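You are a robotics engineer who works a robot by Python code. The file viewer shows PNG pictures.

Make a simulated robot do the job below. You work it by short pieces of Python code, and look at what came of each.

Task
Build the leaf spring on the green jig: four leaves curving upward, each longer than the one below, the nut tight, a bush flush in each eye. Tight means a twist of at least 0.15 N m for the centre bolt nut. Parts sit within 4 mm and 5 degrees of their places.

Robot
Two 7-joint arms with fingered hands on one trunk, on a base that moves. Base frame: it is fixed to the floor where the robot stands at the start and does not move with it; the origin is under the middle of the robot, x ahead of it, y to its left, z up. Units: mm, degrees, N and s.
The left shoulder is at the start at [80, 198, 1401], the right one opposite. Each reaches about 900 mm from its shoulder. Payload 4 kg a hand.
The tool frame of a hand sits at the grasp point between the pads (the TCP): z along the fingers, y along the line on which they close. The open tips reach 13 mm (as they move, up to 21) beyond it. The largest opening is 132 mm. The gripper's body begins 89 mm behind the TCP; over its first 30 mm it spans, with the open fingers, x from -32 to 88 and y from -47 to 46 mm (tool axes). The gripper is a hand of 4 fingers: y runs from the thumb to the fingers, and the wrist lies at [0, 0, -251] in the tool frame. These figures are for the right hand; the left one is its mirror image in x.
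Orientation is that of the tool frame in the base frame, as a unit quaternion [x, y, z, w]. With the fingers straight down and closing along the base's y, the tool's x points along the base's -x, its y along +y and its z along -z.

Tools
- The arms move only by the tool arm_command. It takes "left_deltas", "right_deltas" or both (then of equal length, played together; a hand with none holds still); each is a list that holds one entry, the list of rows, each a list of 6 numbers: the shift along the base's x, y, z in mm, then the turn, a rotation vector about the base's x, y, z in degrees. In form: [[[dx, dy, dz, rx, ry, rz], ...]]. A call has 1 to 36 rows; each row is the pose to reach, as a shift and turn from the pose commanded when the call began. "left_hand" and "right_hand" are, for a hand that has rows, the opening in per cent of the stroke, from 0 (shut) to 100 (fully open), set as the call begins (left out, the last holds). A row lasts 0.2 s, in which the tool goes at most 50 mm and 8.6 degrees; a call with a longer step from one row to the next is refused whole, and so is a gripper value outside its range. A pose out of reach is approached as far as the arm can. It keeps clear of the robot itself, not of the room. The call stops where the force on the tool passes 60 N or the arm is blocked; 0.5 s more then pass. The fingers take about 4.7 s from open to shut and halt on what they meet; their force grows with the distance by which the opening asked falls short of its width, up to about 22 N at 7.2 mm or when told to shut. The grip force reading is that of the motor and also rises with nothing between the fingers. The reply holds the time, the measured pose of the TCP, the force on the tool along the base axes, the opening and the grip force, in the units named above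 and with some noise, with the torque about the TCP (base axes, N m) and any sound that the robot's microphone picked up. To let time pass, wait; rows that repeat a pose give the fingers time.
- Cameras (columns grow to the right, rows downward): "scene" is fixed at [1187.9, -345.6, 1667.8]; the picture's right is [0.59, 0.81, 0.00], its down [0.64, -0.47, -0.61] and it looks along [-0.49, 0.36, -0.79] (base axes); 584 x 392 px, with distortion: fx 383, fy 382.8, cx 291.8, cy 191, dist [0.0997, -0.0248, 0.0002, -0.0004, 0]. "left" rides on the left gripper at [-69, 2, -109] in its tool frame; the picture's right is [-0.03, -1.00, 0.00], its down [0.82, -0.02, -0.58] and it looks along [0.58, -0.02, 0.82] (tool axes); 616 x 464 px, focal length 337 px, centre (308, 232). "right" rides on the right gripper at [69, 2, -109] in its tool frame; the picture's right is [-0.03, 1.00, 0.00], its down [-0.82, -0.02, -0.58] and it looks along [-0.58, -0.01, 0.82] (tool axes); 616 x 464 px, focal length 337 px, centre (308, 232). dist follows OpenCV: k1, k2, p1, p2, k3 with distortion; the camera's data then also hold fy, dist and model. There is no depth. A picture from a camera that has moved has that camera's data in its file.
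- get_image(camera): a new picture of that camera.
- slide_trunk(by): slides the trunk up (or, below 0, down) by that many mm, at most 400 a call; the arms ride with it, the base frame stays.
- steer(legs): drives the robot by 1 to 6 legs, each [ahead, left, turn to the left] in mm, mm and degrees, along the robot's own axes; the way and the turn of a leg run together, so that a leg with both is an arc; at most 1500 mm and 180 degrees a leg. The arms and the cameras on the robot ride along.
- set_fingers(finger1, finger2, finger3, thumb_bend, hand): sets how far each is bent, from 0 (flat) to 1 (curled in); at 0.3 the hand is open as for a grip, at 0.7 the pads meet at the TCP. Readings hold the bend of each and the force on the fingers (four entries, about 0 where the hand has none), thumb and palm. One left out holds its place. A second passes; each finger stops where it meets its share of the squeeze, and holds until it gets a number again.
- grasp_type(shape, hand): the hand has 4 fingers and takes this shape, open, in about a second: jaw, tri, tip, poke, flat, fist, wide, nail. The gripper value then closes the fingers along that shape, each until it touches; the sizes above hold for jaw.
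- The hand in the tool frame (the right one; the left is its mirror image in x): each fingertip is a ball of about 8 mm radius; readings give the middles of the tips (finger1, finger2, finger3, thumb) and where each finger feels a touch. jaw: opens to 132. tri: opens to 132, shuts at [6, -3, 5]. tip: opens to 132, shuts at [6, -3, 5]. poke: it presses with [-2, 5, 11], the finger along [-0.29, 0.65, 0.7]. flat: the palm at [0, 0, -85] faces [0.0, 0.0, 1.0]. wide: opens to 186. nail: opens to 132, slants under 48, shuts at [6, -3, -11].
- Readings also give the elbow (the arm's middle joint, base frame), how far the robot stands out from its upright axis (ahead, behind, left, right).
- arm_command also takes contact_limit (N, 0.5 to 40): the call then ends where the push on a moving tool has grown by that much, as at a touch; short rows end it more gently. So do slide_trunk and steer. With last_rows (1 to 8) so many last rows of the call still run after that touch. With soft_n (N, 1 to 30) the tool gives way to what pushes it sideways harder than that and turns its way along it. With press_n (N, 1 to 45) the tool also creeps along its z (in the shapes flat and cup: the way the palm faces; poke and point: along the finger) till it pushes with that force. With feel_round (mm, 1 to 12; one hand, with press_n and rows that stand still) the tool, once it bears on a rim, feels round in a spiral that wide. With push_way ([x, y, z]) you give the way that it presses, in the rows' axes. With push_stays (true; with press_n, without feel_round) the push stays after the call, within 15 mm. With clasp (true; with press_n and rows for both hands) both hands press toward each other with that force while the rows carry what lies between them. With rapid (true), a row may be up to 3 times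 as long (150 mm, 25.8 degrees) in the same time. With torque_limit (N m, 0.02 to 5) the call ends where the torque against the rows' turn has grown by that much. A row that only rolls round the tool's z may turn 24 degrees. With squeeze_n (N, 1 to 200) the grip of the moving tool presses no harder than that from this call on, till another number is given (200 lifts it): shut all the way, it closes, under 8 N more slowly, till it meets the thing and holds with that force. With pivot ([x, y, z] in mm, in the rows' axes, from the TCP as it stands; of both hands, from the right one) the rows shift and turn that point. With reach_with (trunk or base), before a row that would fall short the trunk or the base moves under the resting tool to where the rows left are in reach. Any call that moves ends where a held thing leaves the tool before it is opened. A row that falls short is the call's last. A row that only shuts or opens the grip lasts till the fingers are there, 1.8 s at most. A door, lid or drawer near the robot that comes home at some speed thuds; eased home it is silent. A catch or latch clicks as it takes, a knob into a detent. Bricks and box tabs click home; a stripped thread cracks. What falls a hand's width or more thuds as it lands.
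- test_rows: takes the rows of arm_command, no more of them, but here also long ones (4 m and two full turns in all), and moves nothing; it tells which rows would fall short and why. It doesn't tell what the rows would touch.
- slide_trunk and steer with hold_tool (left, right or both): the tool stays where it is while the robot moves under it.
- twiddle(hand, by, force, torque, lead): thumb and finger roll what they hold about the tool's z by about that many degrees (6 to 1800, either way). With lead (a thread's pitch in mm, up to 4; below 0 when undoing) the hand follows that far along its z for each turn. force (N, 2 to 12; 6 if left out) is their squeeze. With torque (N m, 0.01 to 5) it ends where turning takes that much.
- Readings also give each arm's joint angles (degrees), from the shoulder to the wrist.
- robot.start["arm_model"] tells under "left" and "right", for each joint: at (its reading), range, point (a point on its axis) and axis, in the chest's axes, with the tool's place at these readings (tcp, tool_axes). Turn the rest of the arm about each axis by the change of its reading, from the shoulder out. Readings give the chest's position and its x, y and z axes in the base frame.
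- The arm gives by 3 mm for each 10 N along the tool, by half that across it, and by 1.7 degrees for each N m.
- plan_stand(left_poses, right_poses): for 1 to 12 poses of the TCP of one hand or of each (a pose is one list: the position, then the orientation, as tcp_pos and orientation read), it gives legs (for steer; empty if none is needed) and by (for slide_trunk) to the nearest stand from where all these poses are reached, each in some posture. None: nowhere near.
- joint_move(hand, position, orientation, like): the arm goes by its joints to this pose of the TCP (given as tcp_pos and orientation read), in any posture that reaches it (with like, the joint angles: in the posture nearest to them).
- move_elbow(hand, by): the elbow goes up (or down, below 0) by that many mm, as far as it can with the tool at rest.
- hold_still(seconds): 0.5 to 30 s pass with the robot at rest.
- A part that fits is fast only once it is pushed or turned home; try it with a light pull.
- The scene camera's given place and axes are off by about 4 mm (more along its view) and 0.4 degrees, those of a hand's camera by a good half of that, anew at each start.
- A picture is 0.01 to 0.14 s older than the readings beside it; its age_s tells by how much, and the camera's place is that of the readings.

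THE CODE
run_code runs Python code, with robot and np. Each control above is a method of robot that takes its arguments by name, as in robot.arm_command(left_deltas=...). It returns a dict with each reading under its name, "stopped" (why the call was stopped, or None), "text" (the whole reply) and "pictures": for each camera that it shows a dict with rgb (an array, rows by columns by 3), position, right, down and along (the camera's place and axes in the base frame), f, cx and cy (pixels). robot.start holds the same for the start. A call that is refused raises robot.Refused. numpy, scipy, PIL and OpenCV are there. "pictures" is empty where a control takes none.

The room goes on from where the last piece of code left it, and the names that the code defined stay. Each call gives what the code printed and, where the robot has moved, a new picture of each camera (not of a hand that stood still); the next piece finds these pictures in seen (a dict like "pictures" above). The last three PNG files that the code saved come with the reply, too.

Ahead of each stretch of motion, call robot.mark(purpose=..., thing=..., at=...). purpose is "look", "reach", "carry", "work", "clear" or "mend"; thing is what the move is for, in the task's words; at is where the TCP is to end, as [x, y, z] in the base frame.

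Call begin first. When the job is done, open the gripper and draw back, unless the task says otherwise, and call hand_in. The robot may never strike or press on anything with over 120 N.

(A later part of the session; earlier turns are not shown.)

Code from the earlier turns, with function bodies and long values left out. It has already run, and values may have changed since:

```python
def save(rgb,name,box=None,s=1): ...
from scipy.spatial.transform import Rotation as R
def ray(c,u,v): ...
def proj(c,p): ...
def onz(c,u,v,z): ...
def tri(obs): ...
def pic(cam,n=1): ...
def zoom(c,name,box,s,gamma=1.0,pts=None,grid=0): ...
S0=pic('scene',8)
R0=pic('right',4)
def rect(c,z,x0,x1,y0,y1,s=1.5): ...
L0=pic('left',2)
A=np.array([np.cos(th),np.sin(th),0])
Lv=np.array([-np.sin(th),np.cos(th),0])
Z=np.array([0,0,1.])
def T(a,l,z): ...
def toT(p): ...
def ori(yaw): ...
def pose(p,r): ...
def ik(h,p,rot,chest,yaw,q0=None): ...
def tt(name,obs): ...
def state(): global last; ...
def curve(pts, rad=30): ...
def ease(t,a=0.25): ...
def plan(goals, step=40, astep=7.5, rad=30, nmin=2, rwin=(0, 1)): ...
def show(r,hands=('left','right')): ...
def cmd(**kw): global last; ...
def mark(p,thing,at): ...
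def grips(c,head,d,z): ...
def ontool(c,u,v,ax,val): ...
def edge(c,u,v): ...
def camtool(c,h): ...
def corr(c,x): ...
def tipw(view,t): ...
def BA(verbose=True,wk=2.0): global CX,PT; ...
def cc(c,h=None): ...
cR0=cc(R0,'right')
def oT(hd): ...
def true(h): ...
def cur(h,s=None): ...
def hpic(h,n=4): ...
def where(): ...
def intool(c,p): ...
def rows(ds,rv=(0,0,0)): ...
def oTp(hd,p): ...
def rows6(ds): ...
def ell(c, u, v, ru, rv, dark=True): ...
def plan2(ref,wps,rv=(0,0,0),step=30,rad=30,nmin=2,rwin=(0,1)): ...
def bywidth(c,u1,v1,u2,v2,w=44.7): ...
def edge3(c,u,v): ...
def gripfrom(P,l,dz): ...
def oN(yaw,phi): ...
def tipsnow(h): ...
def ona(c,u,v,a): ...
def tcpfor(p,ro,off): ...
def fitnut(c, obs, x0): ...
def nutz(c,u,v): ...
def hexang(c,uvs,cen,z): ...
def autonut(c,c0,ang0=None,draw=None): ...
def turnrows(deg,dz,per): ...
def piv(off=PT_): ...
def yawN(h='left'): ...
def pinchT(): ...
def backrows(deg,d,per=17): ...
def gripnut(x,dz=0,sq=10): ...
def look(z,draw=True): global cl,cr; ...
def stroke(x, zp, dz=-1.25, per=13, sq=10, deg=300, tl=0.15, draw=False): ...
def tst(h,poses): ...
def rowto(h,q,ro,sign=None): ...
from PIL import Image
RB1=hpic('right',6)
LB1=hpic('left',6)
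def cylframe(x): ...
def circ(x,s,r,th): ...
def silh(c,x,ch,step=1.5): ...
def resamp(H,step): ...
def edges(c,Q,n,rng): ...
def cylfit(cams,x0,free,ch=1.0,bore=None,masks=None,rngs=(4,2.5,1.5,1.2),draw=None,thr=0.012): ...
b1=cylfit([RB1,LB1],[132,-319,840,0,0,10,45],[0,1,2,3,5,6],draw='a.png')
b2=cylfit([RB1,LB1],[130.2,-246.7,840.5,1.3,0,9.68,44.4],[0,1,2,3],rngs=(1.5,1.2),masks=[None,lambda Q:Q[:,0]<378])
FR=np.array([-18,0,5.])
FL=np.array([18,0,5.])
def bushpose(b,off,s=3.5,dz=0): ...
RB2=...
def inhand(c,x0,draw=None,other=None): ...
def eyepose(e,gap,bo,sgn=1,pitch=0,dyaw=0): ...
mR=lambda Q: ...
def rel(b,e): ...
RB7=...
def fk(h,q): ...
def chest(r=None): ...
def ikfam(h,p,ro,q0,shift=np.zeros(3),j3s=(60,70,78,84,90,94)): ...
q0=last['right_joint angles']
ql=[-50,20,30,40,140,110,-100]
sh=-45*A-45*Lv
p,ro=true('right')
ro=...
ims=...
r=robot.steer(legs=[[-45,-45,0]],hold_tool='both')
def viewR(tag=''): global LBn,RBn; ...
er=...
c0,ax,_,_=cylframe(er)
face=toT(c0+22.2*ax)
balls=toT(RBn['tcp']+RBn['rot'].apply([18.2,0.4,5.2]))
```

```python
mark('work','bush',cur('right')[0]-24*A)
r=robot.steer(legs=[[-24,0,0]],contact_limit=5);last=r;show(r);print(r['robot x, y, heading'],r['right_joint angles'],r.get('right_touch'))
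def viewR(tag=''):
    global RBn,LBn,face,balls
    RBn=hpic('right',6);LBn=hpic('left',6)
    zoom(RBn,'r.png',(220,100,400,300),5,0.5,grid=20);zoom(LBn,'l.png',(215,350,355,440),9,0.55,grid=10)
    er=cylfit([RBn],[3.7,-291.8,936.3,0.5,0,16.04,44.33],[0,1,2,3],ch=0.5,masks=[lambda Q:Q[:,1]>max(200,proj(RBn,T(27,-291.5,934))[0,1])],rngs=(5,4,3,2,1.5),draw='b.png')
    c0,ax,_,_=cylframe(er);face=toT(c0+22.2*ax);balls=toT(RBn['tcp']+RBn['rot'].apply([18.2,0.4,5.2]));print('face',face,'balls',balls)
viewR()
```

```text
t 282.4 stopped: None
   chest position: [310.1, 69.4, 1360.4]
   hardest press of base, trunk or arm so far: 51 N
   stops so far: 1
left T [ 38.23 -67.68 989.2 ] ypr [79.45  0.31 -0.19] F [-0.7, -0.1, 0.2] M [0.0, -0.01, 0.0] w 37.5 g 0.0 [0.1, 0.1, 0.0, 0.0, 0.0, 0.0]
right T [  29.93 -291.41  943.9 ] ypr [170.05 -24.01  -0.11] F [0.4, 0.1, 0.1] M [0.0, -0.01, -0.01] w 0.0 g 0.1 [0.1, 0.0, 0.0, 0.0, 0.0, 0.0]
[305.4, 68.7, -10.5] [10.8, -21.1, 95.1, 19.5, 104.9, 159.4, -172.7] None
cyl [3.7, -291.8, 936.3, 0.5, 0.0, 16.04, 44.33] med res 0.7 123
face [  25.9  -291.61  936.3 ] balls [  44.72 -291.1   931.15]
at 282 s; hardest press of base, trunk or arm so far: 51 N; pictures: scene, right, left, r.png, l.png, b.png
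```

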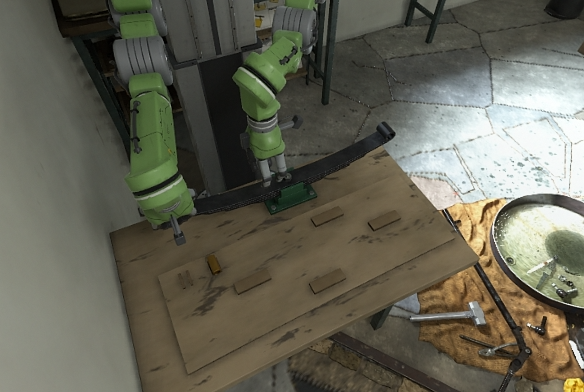

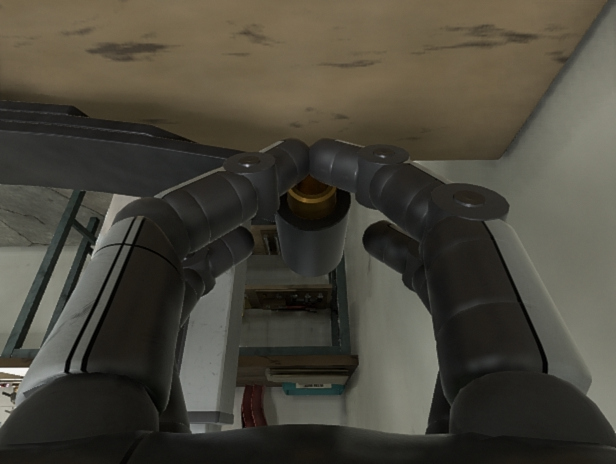

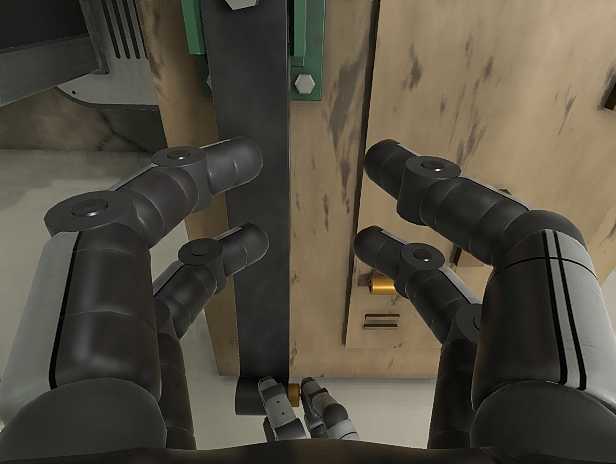

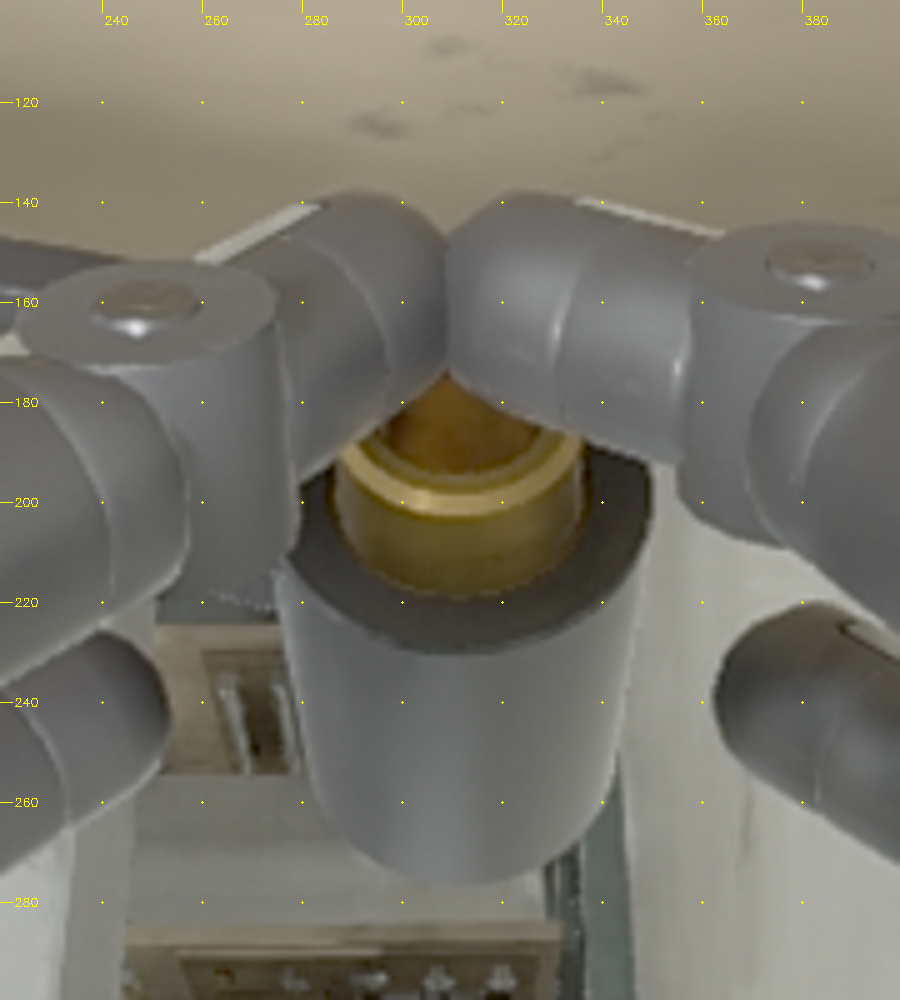

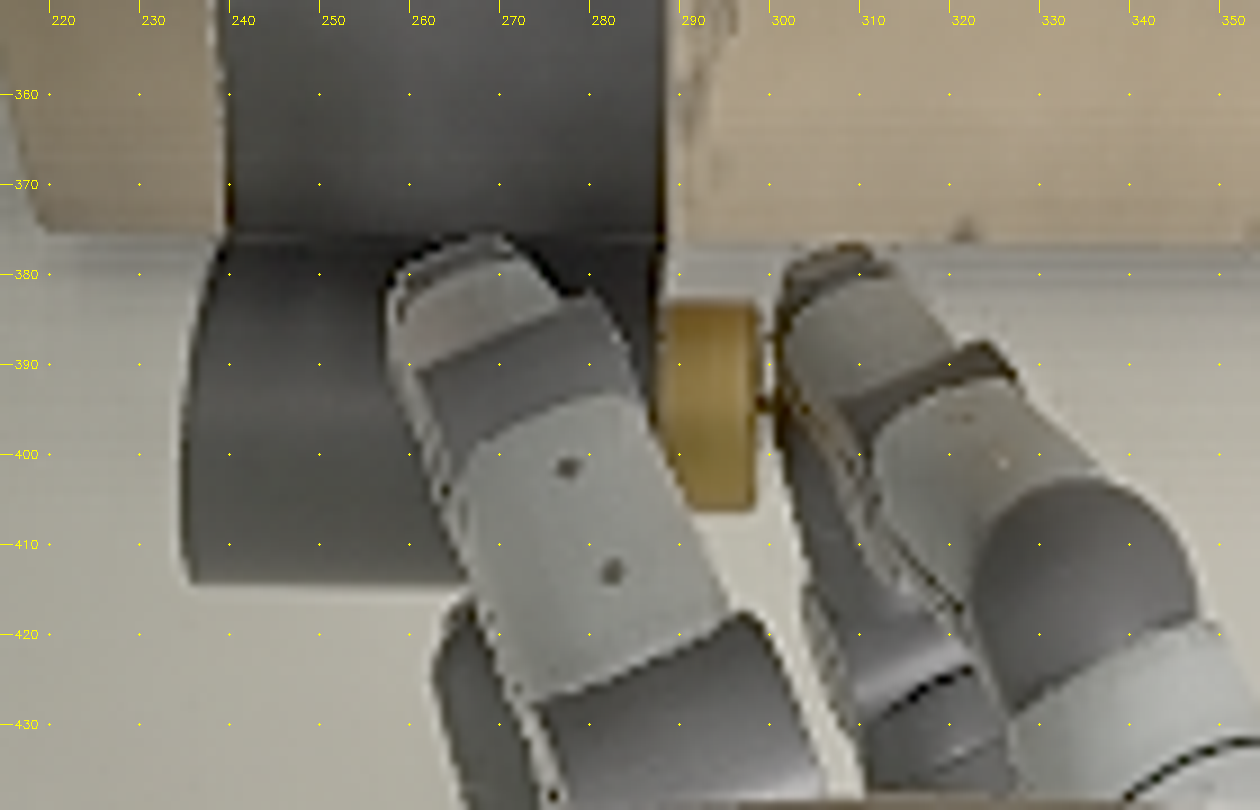

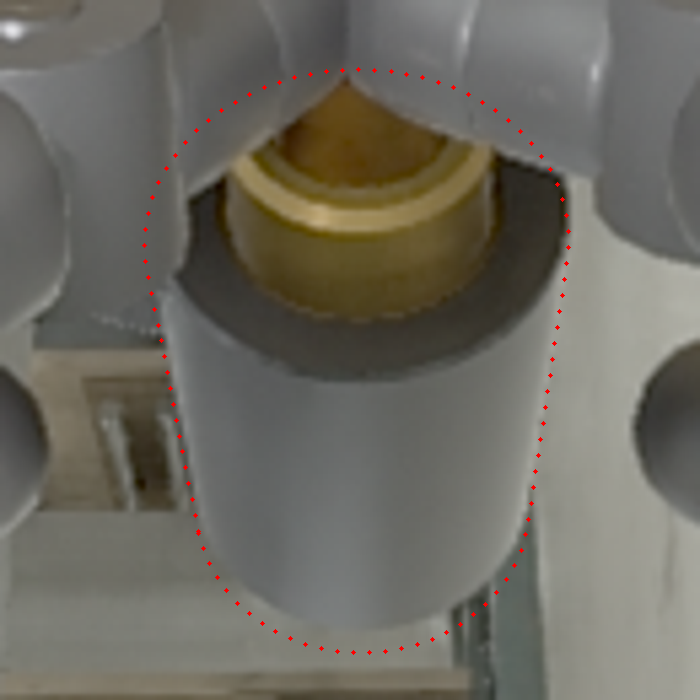

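```python
p,ro_=true('right');pv=[float(v) for v in ro_.apply([18,0.4,5])]
mark('work','bush',p-11*A+3*Z)
ds=[(-1.2,-0.2,1.5,0,-0.5,-1),(-3,-0.4,3,0,-1,-2)]+[(-d,-0.5,3.5,0,-1.3,-2) for d in (5,7,8.5,9.7,10.8)]
t=robot.test_rows(right_deltas=rows6(ds),pivot=pv)['text'];print(t)
if t.startswith('every'):
    r=cmd(right_deltas=rows6(ds),pivot=pv,contact_limit=5);print(r.get('right_touch'),r['right_joint angles'])
    viewR()
```

```text
right hand would fall short: row 4, 5, 6, 7 (row 4: joint 3, 7 at its end (1 is at the shoulder); short by 4.0 mm and 0.0 degrees; another posture of the arm reaches the last pose; with reach_with the robot looks for a place from which the rows are in reach)
right fingertips at the last pose, as now bent (base frame): [[643.0, -281.0, 937.0], [605.0, -297.0, 951.0], [618.0, -237.0, 951.0], [646.0, -269.0, 936.0]]
at 282 s; hardest press of base, trunk or arm so far: 51 N; pictures: scene
```

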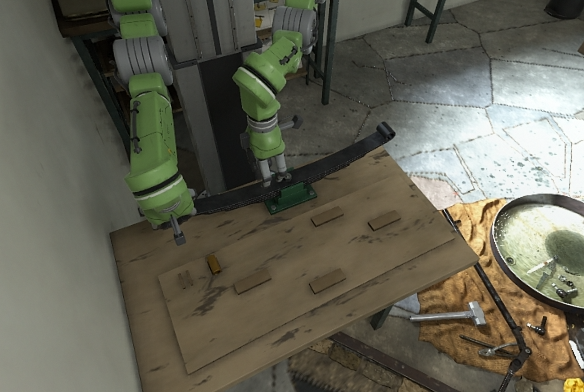

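```python
q0=last['right_joint angles']
for ph,yw,rl in ((22,-8,0),(20,-4,0),(18,-2,0),(20,-2,-6),(18,-2,-8)):
    ro=R.from_rotvec(A*rl,degrees=True)*R.from_rotvec(Z*yw,degrees=True)*R.from_rotvec(Lv*ph,degrees=True)*oN(0,0)
    print(ph,yw,rl);ikfam('right',tcpfor(T(30,-291.7,935.5),ro,[18.2,0.4,5.2]),ro,[12,-30,90,40,125,140,-158],j3s=(90,94))
```

```text
22 -8 0
   [13.0, -26.0, 90.0, 35.0, 88.0, 180.0, -186.0] err 4.1 LIMIT J3pt [6.0, -181.0, -150.0]
   [13.0, -27.0, 94.0, 31.0, 98.0, 169.0, -175.0] err 0.0 LIMIT J3pt [4.0, -180.0, -149.0]
20 -4 0
   [12.0, -29.0, 90.0, 39.0, 87.0, 180.0, -189.0] err 0.6 LIMIT J3pt [-1.0, -180.0, -147.0]
   [12.0, -30.0, 94.0, 35.0, 102.0, 165.0, -174.0] err 0.0 LIMIT J3pt [-4.0, -179.0, -145.0]
18 -2 0
   [12.0, -31.0, 90.0, 43.0, 97.0, 169.0, -181.0] err 0.0 LIMIT J3pt [-7.0, -179.0, -143.0]
   [12.0, -33.0, 94.0, 38.0, 105.0, 161.0, -173.0] err 0.0 LIMIT J3pt [-10.0, -178.0, -141.0]
20 -2 -6
   [8.0, -30.0, 90.0, 41.0, 89.0, 172.0, -180.0] err 0.0 LIMIT J3pt [-5.0, -185.0, -145.0]
   [8.0, -32.0, 94.0, 36.0, 99.0, 162.0, -170.0] err 0.0 ok J3pt [-8.0, -185.0, -143.0]
18 -2 -8
   [7.0, -33.0, 90.0, 45.0, 95.0, 165.0, -172.0] err 0.0 LIMIT J3pt [-12.0, -186.0, -141.0]
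   [7.0, -34.0, 94.0, 40.0, 101.0, 158.0, -166.0] err 0.0 ok J3pt [-16.0, -186.0, -138.0]
at 282 s; hardest press of base, trunk or arm so far: 51 N; pictures: none, as the robot has not moved
```

```python
mark('work','bush',cur('right')[0]-11*A)
r=robot.steer(legs=[[-11.5,0,0]],contact_limit=6);last=r;show(r);print(r['robot x, y, heading'],r['right_joint angles'],r.get('right_touch'))
viewR()
```

```text
t 283.5 stopped: None
   chest position: [299.8, 70.8, 1361.4]
   hardest press of base, trunk or arm so far: 51 N
   stops so far: 1
left T [ 27.62 -67.55 989.5 ] ypr [79.45  0.31 -0.19] F [0.0, 0.1, 0.0] M [0.01, -0.03, 0.02] w 37.5 g 0.2 [0.0, 0.0, 0.0, 0.0, 0.0, 0.0]
right T [  17.93 -292.56  945.7 ] ypr [170.05 -24.01  -0.11] F [-0.2, -0.1, -1.1] M [0.01, -0.03, 0.01] w 0.0 g 0.1 [0.1, 0.0, 0.0, 0.0, 0.1, 0.0]
[297.4, 71.6, -10.3] [10.8, -21.1, 95.1, 19.6, 104.9, 159.4, -172.7] None
cyl [0.69, -292.49, 933.63, 2.07, 0.0, 16.04, 44.33] med res 0.22 138
face [  22.87 -291.69  933.63] balls [  33.05 -292.49  930.73]
at 284 s; hardest press of base, trunk or arm so far: 51 N; pictures: scene, right, left, r.png, l.png, b.png
```

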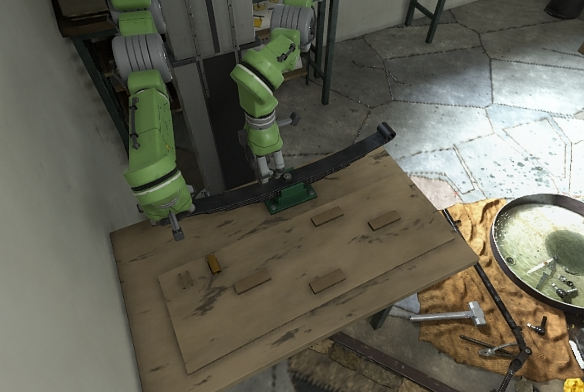

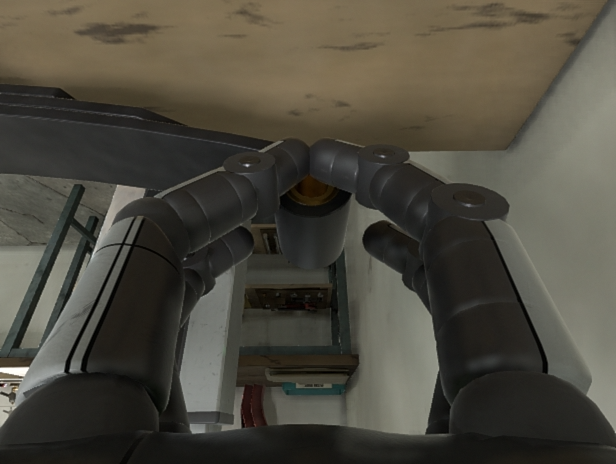

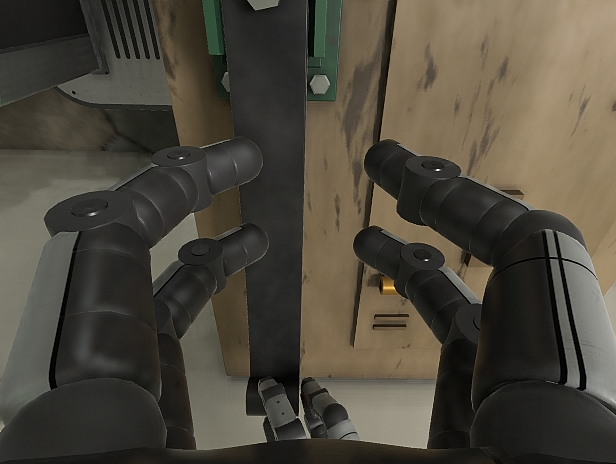

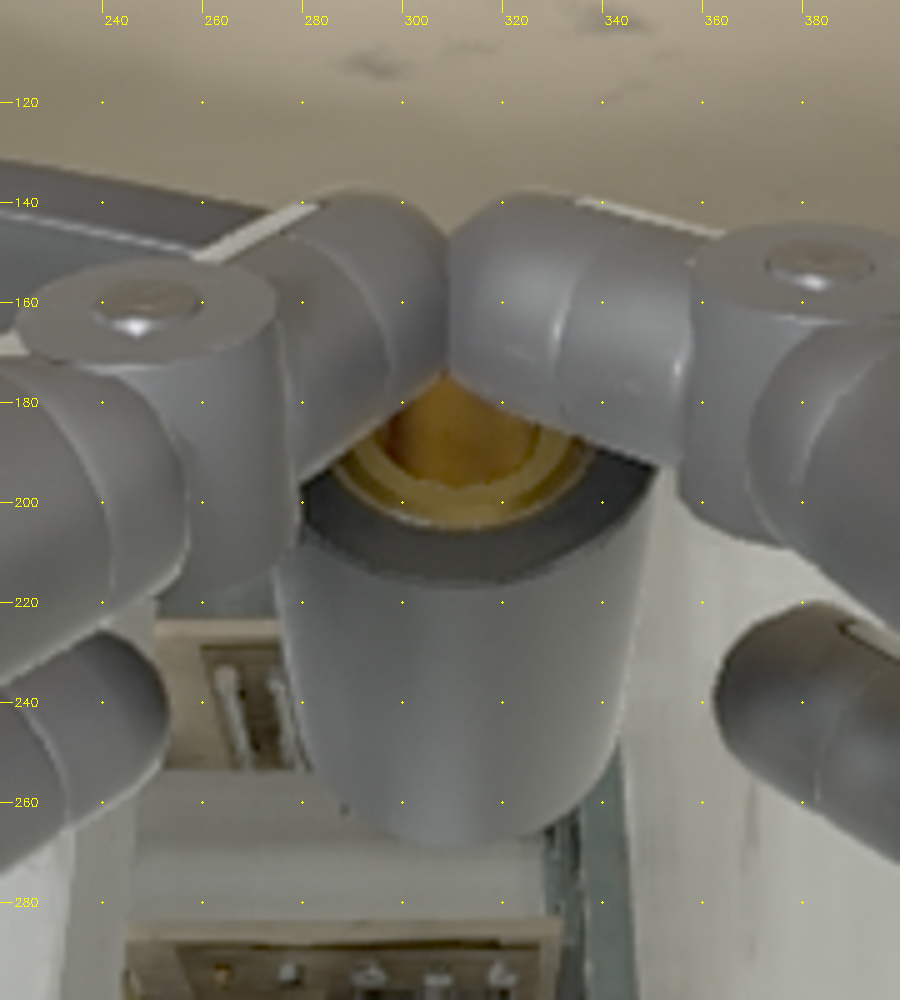

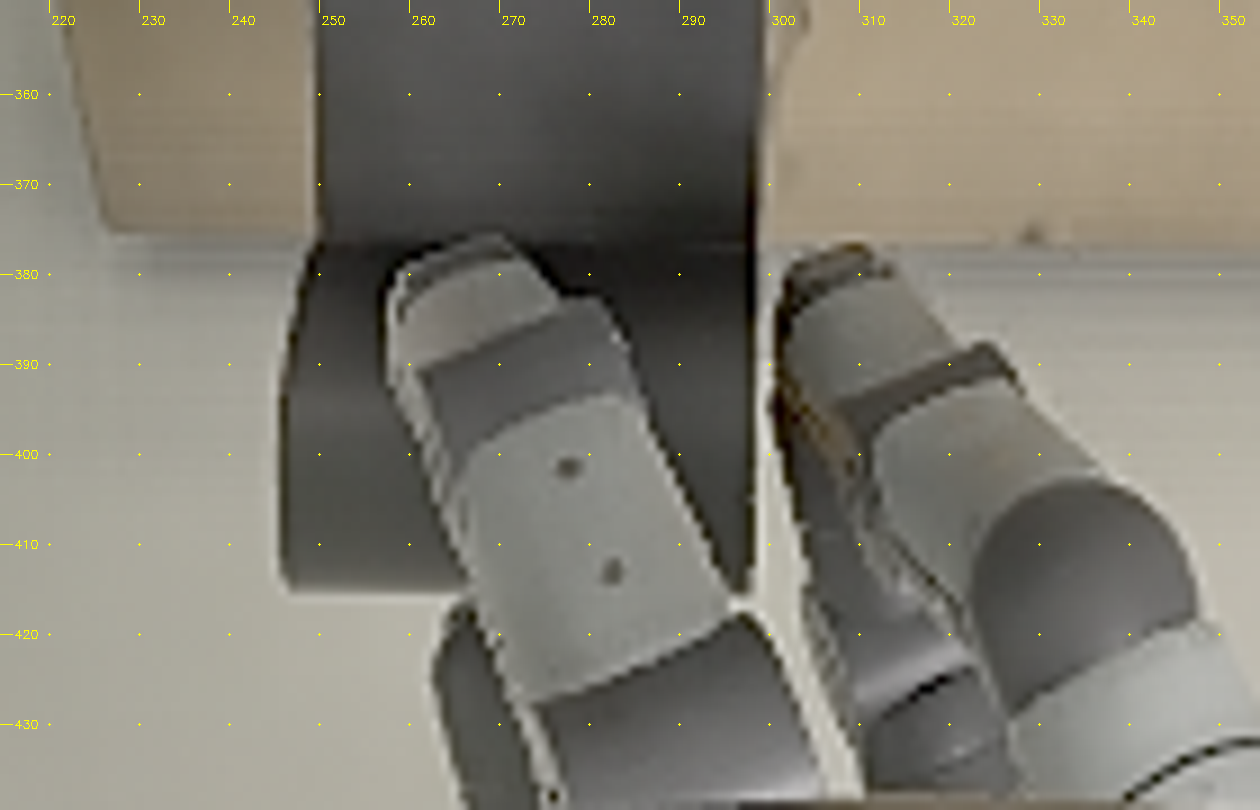

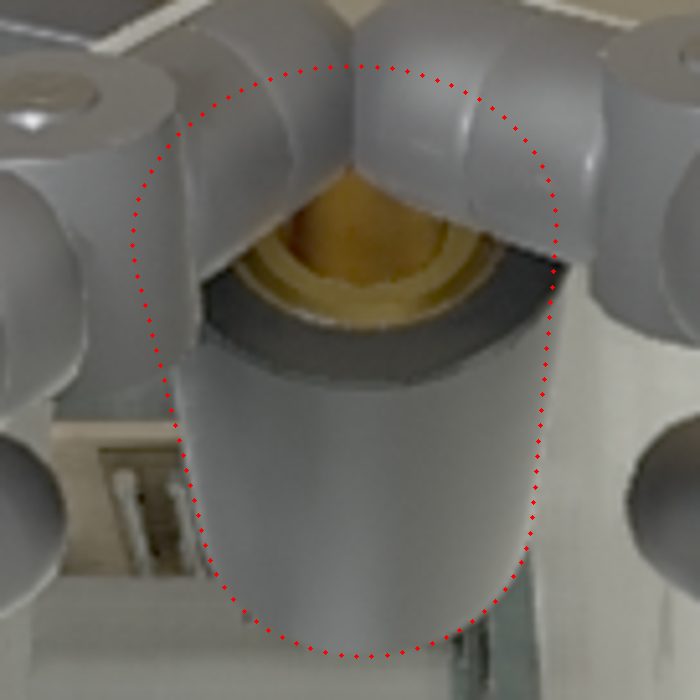

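```python
p,_=cur('right');pl,_=cur('left')
ro=R.from_rotvec(Lv*10,degrees=True)*oN(0,0)
kw=plan({'right':([p+45*A-3*Z,T(92,-286,932)],ro),'left':([T(45,50,1000),T(40,185,995)],None)},step=30,rad=20,rwin=(0.1,1))
ikfam('left',T(40,185,995),oN(-90,0),[0,-30,85,50,120,145,-50],j3s=(78,86,94))
t=robot.test_rows(**kw)['text'];print(t,len(kw['left_deltas'][0]))
cs=cc(pic('scene',4),'scene')
print('cloth',[toT(onz(cs,u,v,0)).round(0).tolist() for u,v in((455,208),(500,200),(420,178),(540,197))])
print('leg',[toT(onz(cR0,u,v,0)).round(0).tolist() for u,v in((465,110),(432,188),(237,70))])
print('base front',[toT(onz(L0,u,v,z)).round(0).tolist() for u,v,z in((365,74,100),(365,86,250))],toT(np.zeros(3)))
```

```text
[1.0, -34.0, 78.0, 76.0, 96.0, 174.0, -84.0] err 0.0 LIMIT J3pt [-15.0, 197.0, -139.0]
   [1.0, -39.0, 86.0, 69.0, 111.0, 158.0, -69.0] err 0.0 ok J3pt [-26.0, 197.0, -131.0]
   [1.0, -43.0, 94.0, 62.0, 119.0, 149.0, -61.0] err 0.0 ok J3pt [-37.0, 196.0, -122.0]
every row is in reach
left fingertips at the last pose, as now bent (base frame): [[716.0, 215.0, 990.0], [711.0, 179.0, 990.0], [761.0, 170.0, 990.0], [768.0, 206.0, 990.0]]
right fingertips at the last pose, as now bent (base frame): [[718.0, -288.0, 926.0], [679.0, -305.0, 933.0], [690.0, -244.0, 932.0], [721.0, -277.0, 926.0]] 12
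cloth [[-96.0, 1011.0, 0.0], [-39.0, 1253.0, -0.0], [-339.0, 974.0, 0.0], [32.0, 1448.0, -0.0]]
leg [[-51.0, 299.0, 0.0], [229.0, 298.0, 0.0], [-52.0, -419.0, 0.0]]
base front [[-427.0, -97.0, 100.0], [-432.0, -77.0, 250.0]] [-651.05 -142.56    0.  ]
at 284 s; hardest press of base, trunk or arm so far: 51 N; pictures: scene
```

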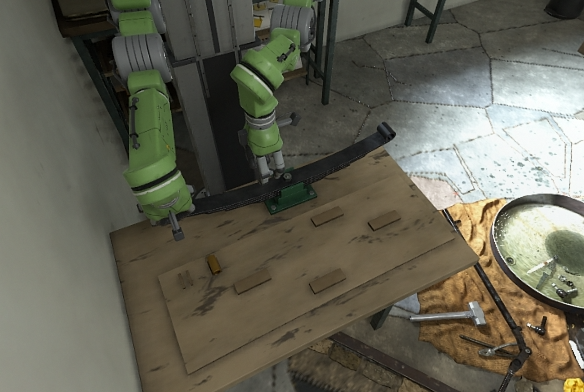

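```python
kw=plan({'right':([p+45*A-3*Z,T(92,-286,932)],ro),'left':([T(50,140,992)],None)},step=26,rad=20,rwin=(0.1,1))
t=robot.test_rows(**kw)['text'];print(t[:200])
if t.startswith('every'):
    mark('clear','bush',T(92,-286,932));r=cmd(**kw);print(r['right_joint angles'],r['left_joint angles'])
    RB8=hpic('right',8)
    er=cylfit([RB8],[3.7,-291.8,936.3,0.5,0,16.04,44.33],[0,1,2,3],ch=0.5,rngs=(5,4,3,2,1.5),draw='b.png')
    th=np.linspace(0,2*np.pi,36,endpoint=False)
    P=np.vstack([circ(er,22.17,rr,th) for rr in (7.2,8.5,10.9)]);U=proj(RB8,P);m=U.mean(0).astype(int)
    box=(int(m[0]-45),int(m[1]-40),int(m[0]+45),int(m[1]+40))
    zoom(RB8,'a.png',box,11,0.5,pts=U);zoom(RB8,'c.png',box,11,0.5,grid=10)
```

```text
every row is in reach
left fingertips at the last pose, as now bent (base frame): [[718.0, 169.0, 987.0], [712.0, 133.0, 987.0], [762.0, 124.0, 987.0], [769.0, 160.0, 987.0]]
right fingertips at the l
t 286.3 stopped: None
   left joints allow a turn about the tool's z of: [120.0, -230.0]
   right joints allow a turn about the tool's z of: [340.0, -20.0]
   chest position: [298.5, 71.9, 1360.0]
   hardest press of base, trunk or arm so far: 51 N
   stops so far: 1
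left T [ 48.51 139.13 991.8 ] ypr [79.45  0.31 -0.19] F [-0.3, 0.1, 0.6] M [0.01, 0.03, -0.01] w 37.5 g 0.0 [0.1, 0.0, 0.1, 0.0, 0.0, 0.0]
right T [  90.65 -285.33  934.3 ] ypr [169.41 -10.15  -0.1 ] F [-0.2, 0.3, 0.9] M [-0.01, 0.03, 0.0] w 0.0 g 0.0 [0.1, 0.1, 0.1, 0.1, 0.1, 0.0]
[9.8, -14.7, 81.7, 32.8, 123.1, 141.7, -155.3] [-7.2, -42.0, 96.3, 56.8, 123.6, 143.7, -49.5]
cyl [2.15, -292.37, 935.75, -0.15, 0.0, 16.04, 44.33] med res 0.14 198
at 286 s; hardest press of base, trunk or arm so far: 51 N; pictures: scene, right, left, b.png, a.png, c.png
```

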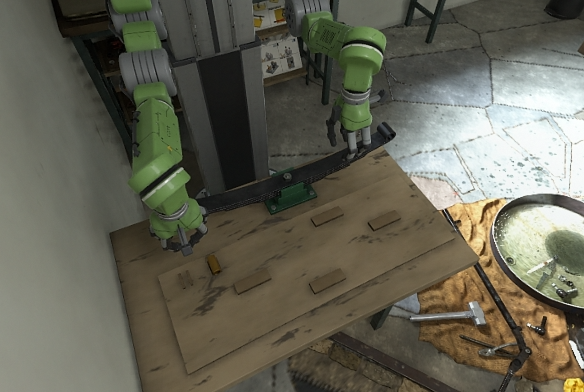

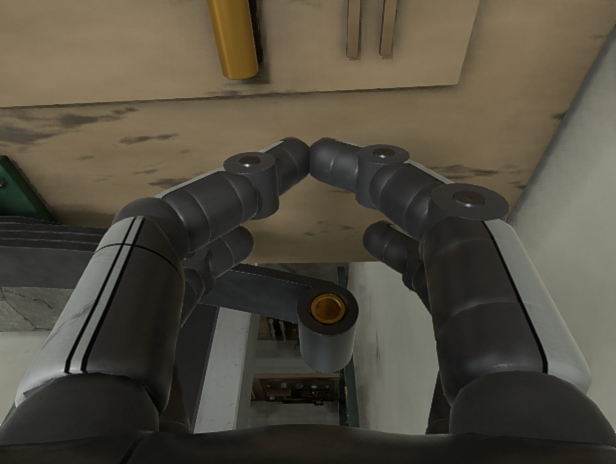

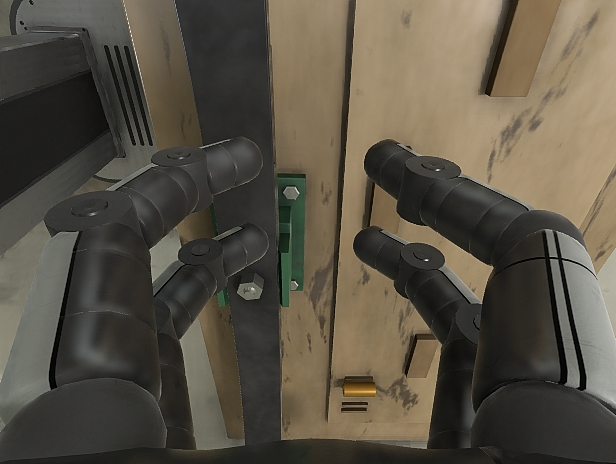

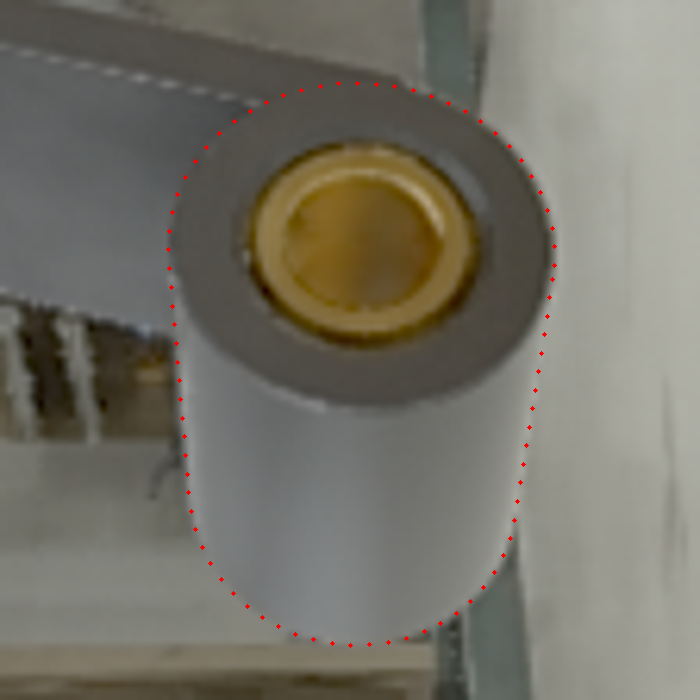

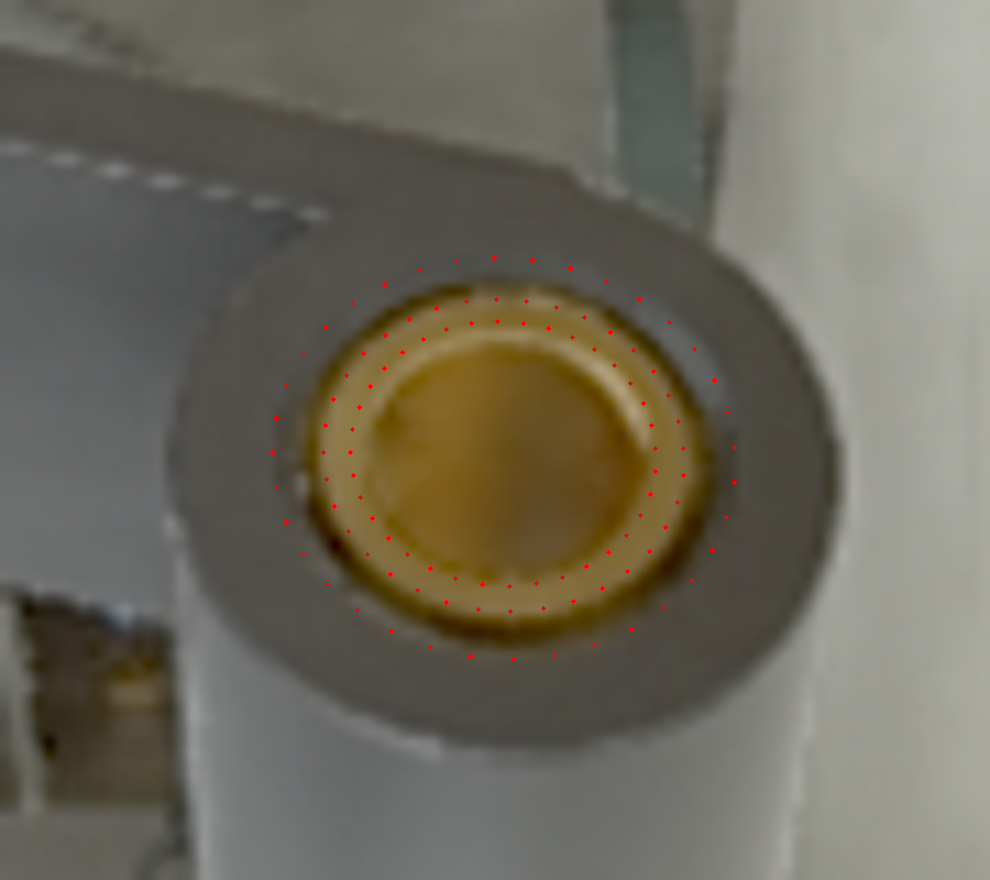

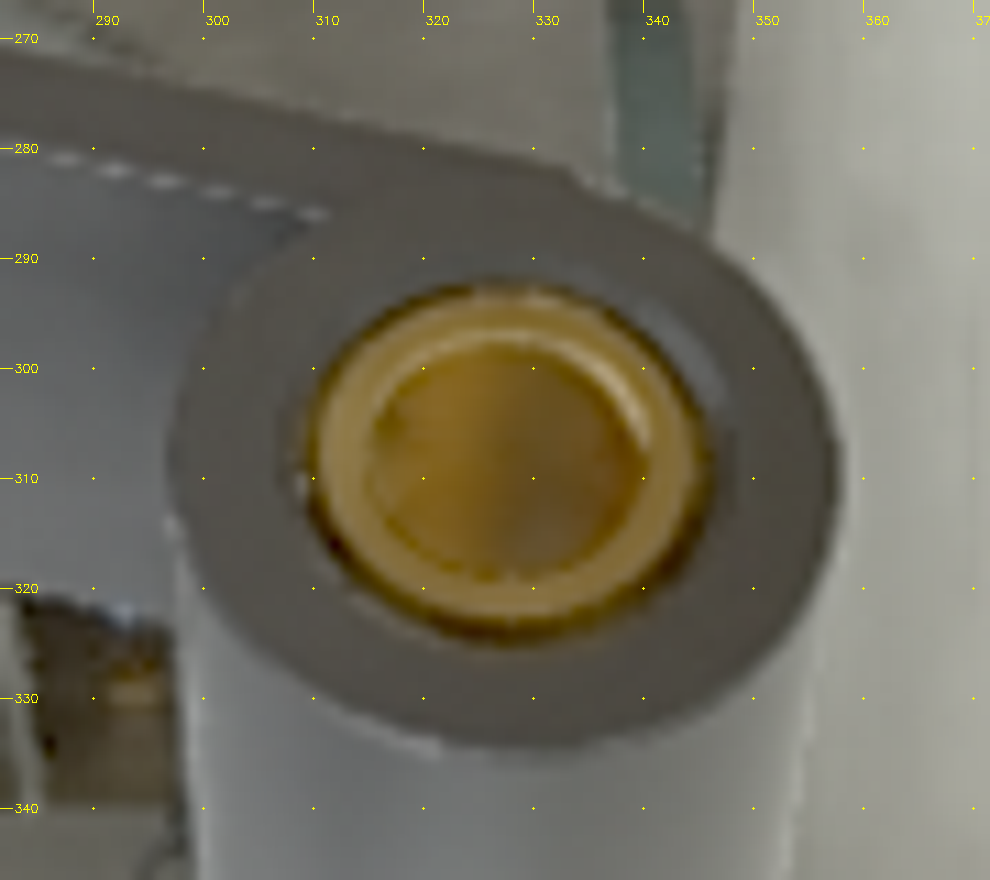

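```python
b2n=b2+np.array([-1.3,-0.6,0,0,0,0,0])
q,ro=bushpose(b2n,FR,dz=3.5);p,_=cur('right')
kw=plan({'right':([q+50*Z,q],ro)},step=20,rwin=(0,0.8))
t=robot.test_rows(**kw)['text'];print(t[:200])
if t.startswith('every'):
    mark('reach','bush',q);r=cmd(**kw,right_hand=27);print(r['right_joint angles'],r['right_shape'])
    RC2=hpic('right',6)
    bb=cylfit([RC2],b2n,[0,1,2,3],draw='a.png',rngs=(5,4,3,2,1.5),ch=1.2)
    print(intool(RC2,T(*bb[:3])),r['right_fingertips'])
    # the first bush, same fit, before and after its grip
    for c in (RB2,):
        b_=cylfit([c],b1,[0,1,2,3],rngs=(3,2,1.5),ch=1.2);print(intool(c,T(*b_[:3])))
```

```text
every row is in reach
right fingertips at the last pose, as now bent (base frame): [[785.0, -262.0, 845.0], [746.0, -280.0, 845.0], [756.0, -219.0, 844.0], [788.0, -250.0, 844.0]]
t 289.0 stopped: None
   right joints allow a turn about the tool's z of: [310.0, -40.0]
   chest position: [298.1, 72.4, 1361.1]
   hardest press of base, trunk or arm so far: 51 N
   stops so far: 1
right T [ 151.19 -247.02  849.6 ] ypr [170.36   0.     0.  ] F [-1.0, -0.7, -0.5] M [0.0, -0.04, 0.02] w 34.2 g 0.1 [0.1, 0.0, 0.0, 0.0, 0.0, 0.1]
[4.6, -6.5, 59.6, 39.5, 142.8, 113.1, -132.6] jaw
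cyl [128.85, -247.89, 839.34, 2.77, 0.0, 9.68, 44.4] med res 0.45 218
[-23.55  -0.08  10.08] [[17.9, 25.1, 5.2], [-18.4, 25.5, 6.0], [-18.0, -24.7, 4.6], [19.3, -25.7, 5.8]]
cyl [132.38, -317.11, 841.64, 1.68, 0.0, 9.68, 44.39] med res 0.13 224
[-21.23   0.44   7.07]
at 289 s; hardest press of base, trunk or arm so far: 51 N; pictures: scene, right, a.png
```

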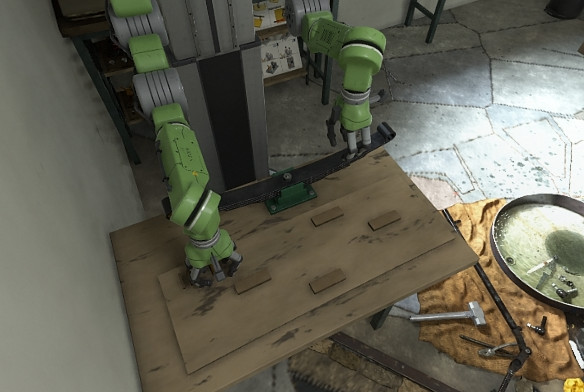

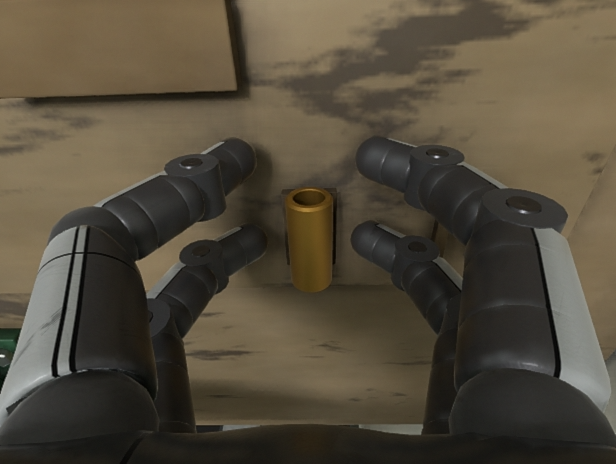

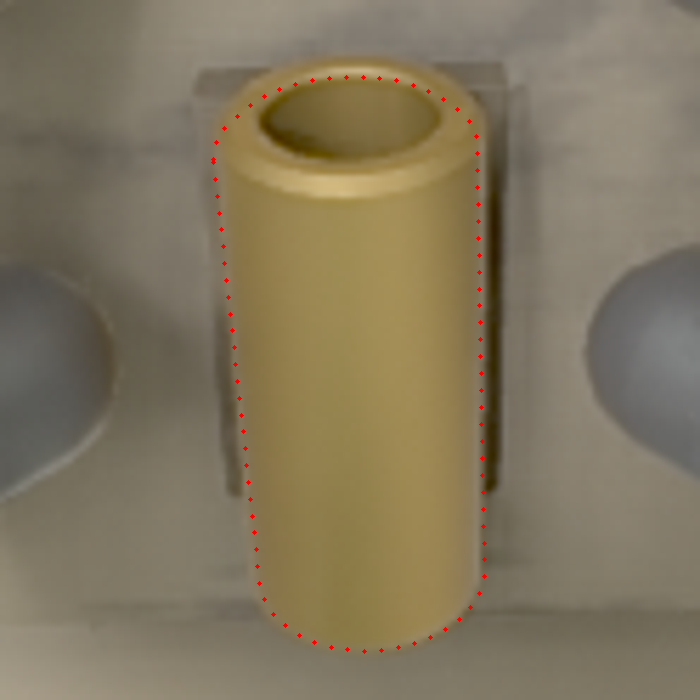

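```python
bb=cylfit([RC2],np.r_[toT(RC2['tcp']+RC2['rot'].apply([-20.4,0.1,7.3])),1.6,0,9.68,44.4],[0,1,2,3],draw='a.png',rngs=(2,1.5,1.5),ch=1.2)
it=intool(RC2,T(*bb[:3]));print(it)
if abs(it[0]+21)<1.8 and 5.5<it[2]<10:
    d=(float(it[0]+21.0),float(0.4-it[1]),float(4.6-it[2]));print(d)
    mark('reach','bush',RC2['tcp']+d[2]*Z)
    r=cmd(right_deltas=rows([tuple(0.6*v for v in d)]+[d]*7),right_hand=0,squeeze_n=200)
    if min(r['right_finger forces'][1:3])<4.5:
        r=robot.set_fingers(finger2=0.74,finger3=0.74,hand='right');last=r;show(r,['right'])
    print(r['right_fingertips'],r.get('right_touch'))
    RC3=hpic('right',6);bb=cylfit([RC3],np.r_[toT(RC3['tcp']+RC3['rot'].apply([-20.8,0.3,3])),1.5,1,9.68,44.4],[0,1,2,3,4],masks=[mR],rngs=(2.5,2,1.5),draw='b.png',ch=1.2);print(intool(RC3,T(*bb[:3])))
```

```text
cyl [132.15, -247.84, 842.58, 1.5, 0.0, 9.68, 44.4] med res 0.11 225
[-20.24  -0.06   6.84]
(0.759338528236075, 0.4604793777974378, -2.2447189632314766)
t 290.9 stopped: None
   right joints allow a turn about the tool's z of: [310.0, -40.0]
   chest position: [298.1, 72.3, 1361.1]
   hardest press of base, trunk or arm so far: 51 N
   stops so far: 1
right T [ 153.52 -247.5   846.8 ] ypr [170.36   0.     0.  ] F [-0.3, -0.6, 0.5] M [0.03, 0.01, -0.01] w 2.6 g 2.9 [0.0, 3.3, 2.9, 0.0, 0.0, 0.0]
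t 291.8 stopped: None
   chest position: [298.0, 72.4, 1361.1]
   hardest press of base, trunk or arm so far: 51 N
   stops so far: 1
right T [ 153.6  -247.38  847.  ] ypr [170.36  -0.11   0.01] F [0.6, 0.2, 0.8] M [0.01, 0.02, 0.01] w 0.3 g 5.9 [0.1, 6.0, 5.9, 0.0, 0.0, 0.1]
[[17.9, 7.7, 4.9], [-18.3, 15.5, 4.7], [-18.4, -15.0, 5.2], [18.4, -3.7, 4.7]] [None, [-17.9, 9.3, 6.2], [-17.6, -9.5, 5.6], None]
cyl [130.32, -245.87, 843.07, 1.47, -0.79, 9.68, 44.4] med res 0.13 170
[-21.59  -0.72   4.83]
at 292 s; hardest press of base, trunk or arm so far: 51 N; pictures: scene, right, a.png, b.png
```

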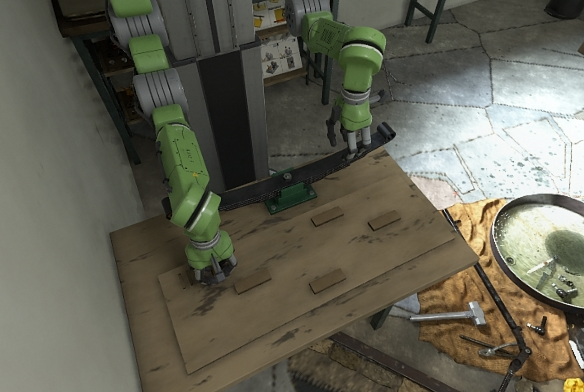

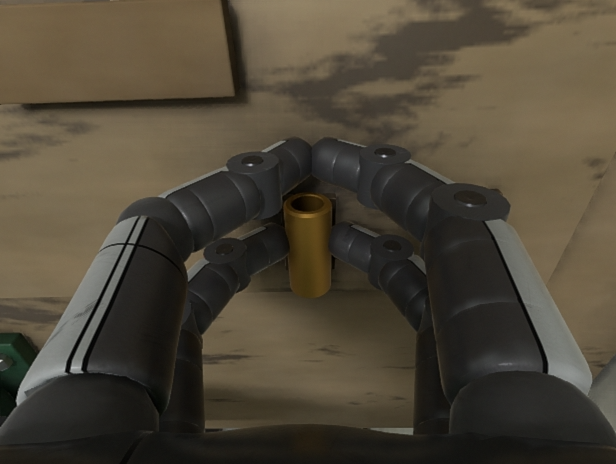

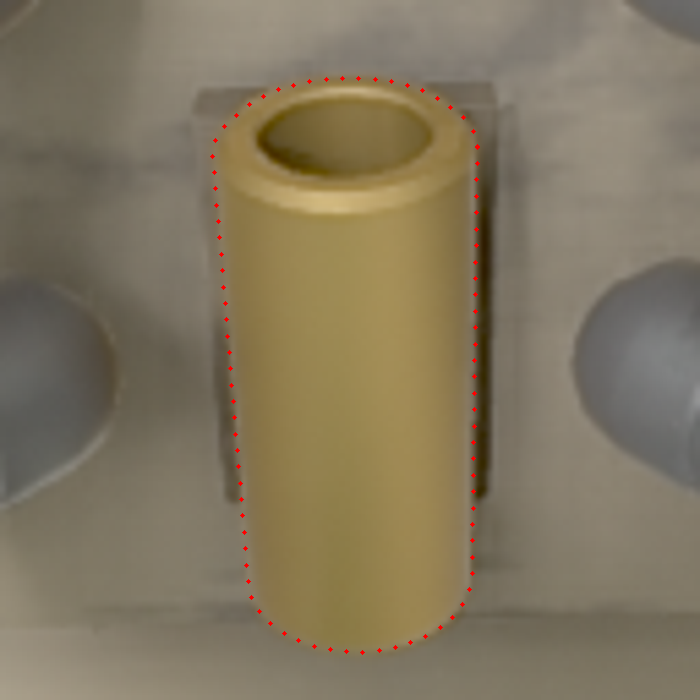

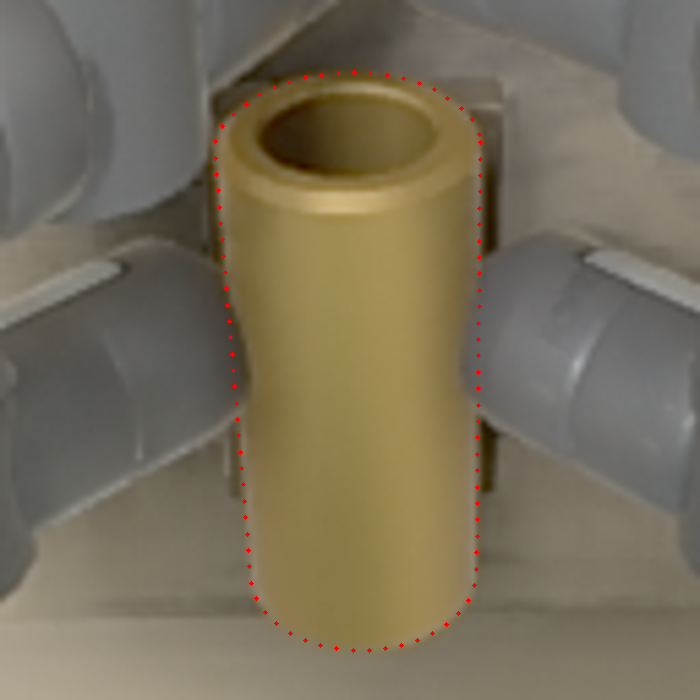

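```python
cs=cc(pic('scene',10),'scene')
zoom(cs,'s.png',(365,110,405,150),18,0.5,grid=5)
for z in (935.5,940,945): print(z,proj(cs,T(24.7,298.3,z)))
print(proj(cs,T(25.6,-291.6,935.5)))
sh=380*Lv
for a in (88,55,14):
    print(a);ikfam('right',T(a,298,942),oN(0.3,0),[-20,-30,75,60,125,140,-130],shift=sh,j3s=(66,76,86,94))
```

```text
935.5 [[389.87 136.21]]
940 [[390.23 135.  ]]
945 [[390.62 133.63]]
[[174.37 215.3 ]]
88
   [-19.0, -16.0, 66.0, 61.0, 123.0, 144.0, -128.0] err 0.0 ok J3pt [34.0, -213.0, -161.0]
   [-19.0, -20.0, 76.0, 51.0, 129.0, 136.0, -123.0] err 0.0 ok J3pt [23.0, -216.0, -157.0]
   [-19.0, -24.0, 86.0, 41.0, 134.0, 129.0, -118.0] err 0.0 ok J3pt [14.0, -219.0, -153.0]
   [-19.0, -26.0, 94.0, 31.0, 137.0, 123.0, -114.0] err 0.0 ok J3pt [9.0, -221.0, -151.0]
55
   [-20.0, -23.0, 66.0, 70.0, 120.0, 148.0, -130.0] err 0.0 ok J3pt [18.0, -220.0, -155.0]
   [-20.0, -28.0, 76.0, 61.0, 126.0, 140.0, -124.0] err 0.0 ok J3pt [6.0, -225.0, -149.0]
   [-20.0, -32.0, 86.0, 51.0, 131.0, 133.0, -118.0] err 0.0 ok J3pt [-5.0, -229.0, -142.0]
   [-20.0, -35.0, 94.0, 43.0, 135.0, 127.0, -115.0] err 0.0 ok J3pt [-12.0, -231.0, -137.0]
14
   [-23.0, -31.0, 66.0, 79.0, 116.0, 152.0, -131.0] err 0.0 ok J3pt [-0.0, -231.0, -144.0]
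   [-23.0, -36.0, 76.0, 71.0, 123.0, 143.0, -124.0] err 0.0 ok J3pt [-13.0, -236.0, -135.0]
   [-23.0, -42.0, 86.0, 62.0, 129.0, 136.0, -118.0] err 0.0 ok J3pt [-25.0, -241.0, -125.0]
   [-23.0, -46.0, 94.0, 55.0, 133.0, 130.0, -114.0] err 0.0 ok J3pt [-33.0, -245.0, -117.0]
at 292 s; hardest press of base, trunk or arm so far: 51 N; pictures: s.png
```

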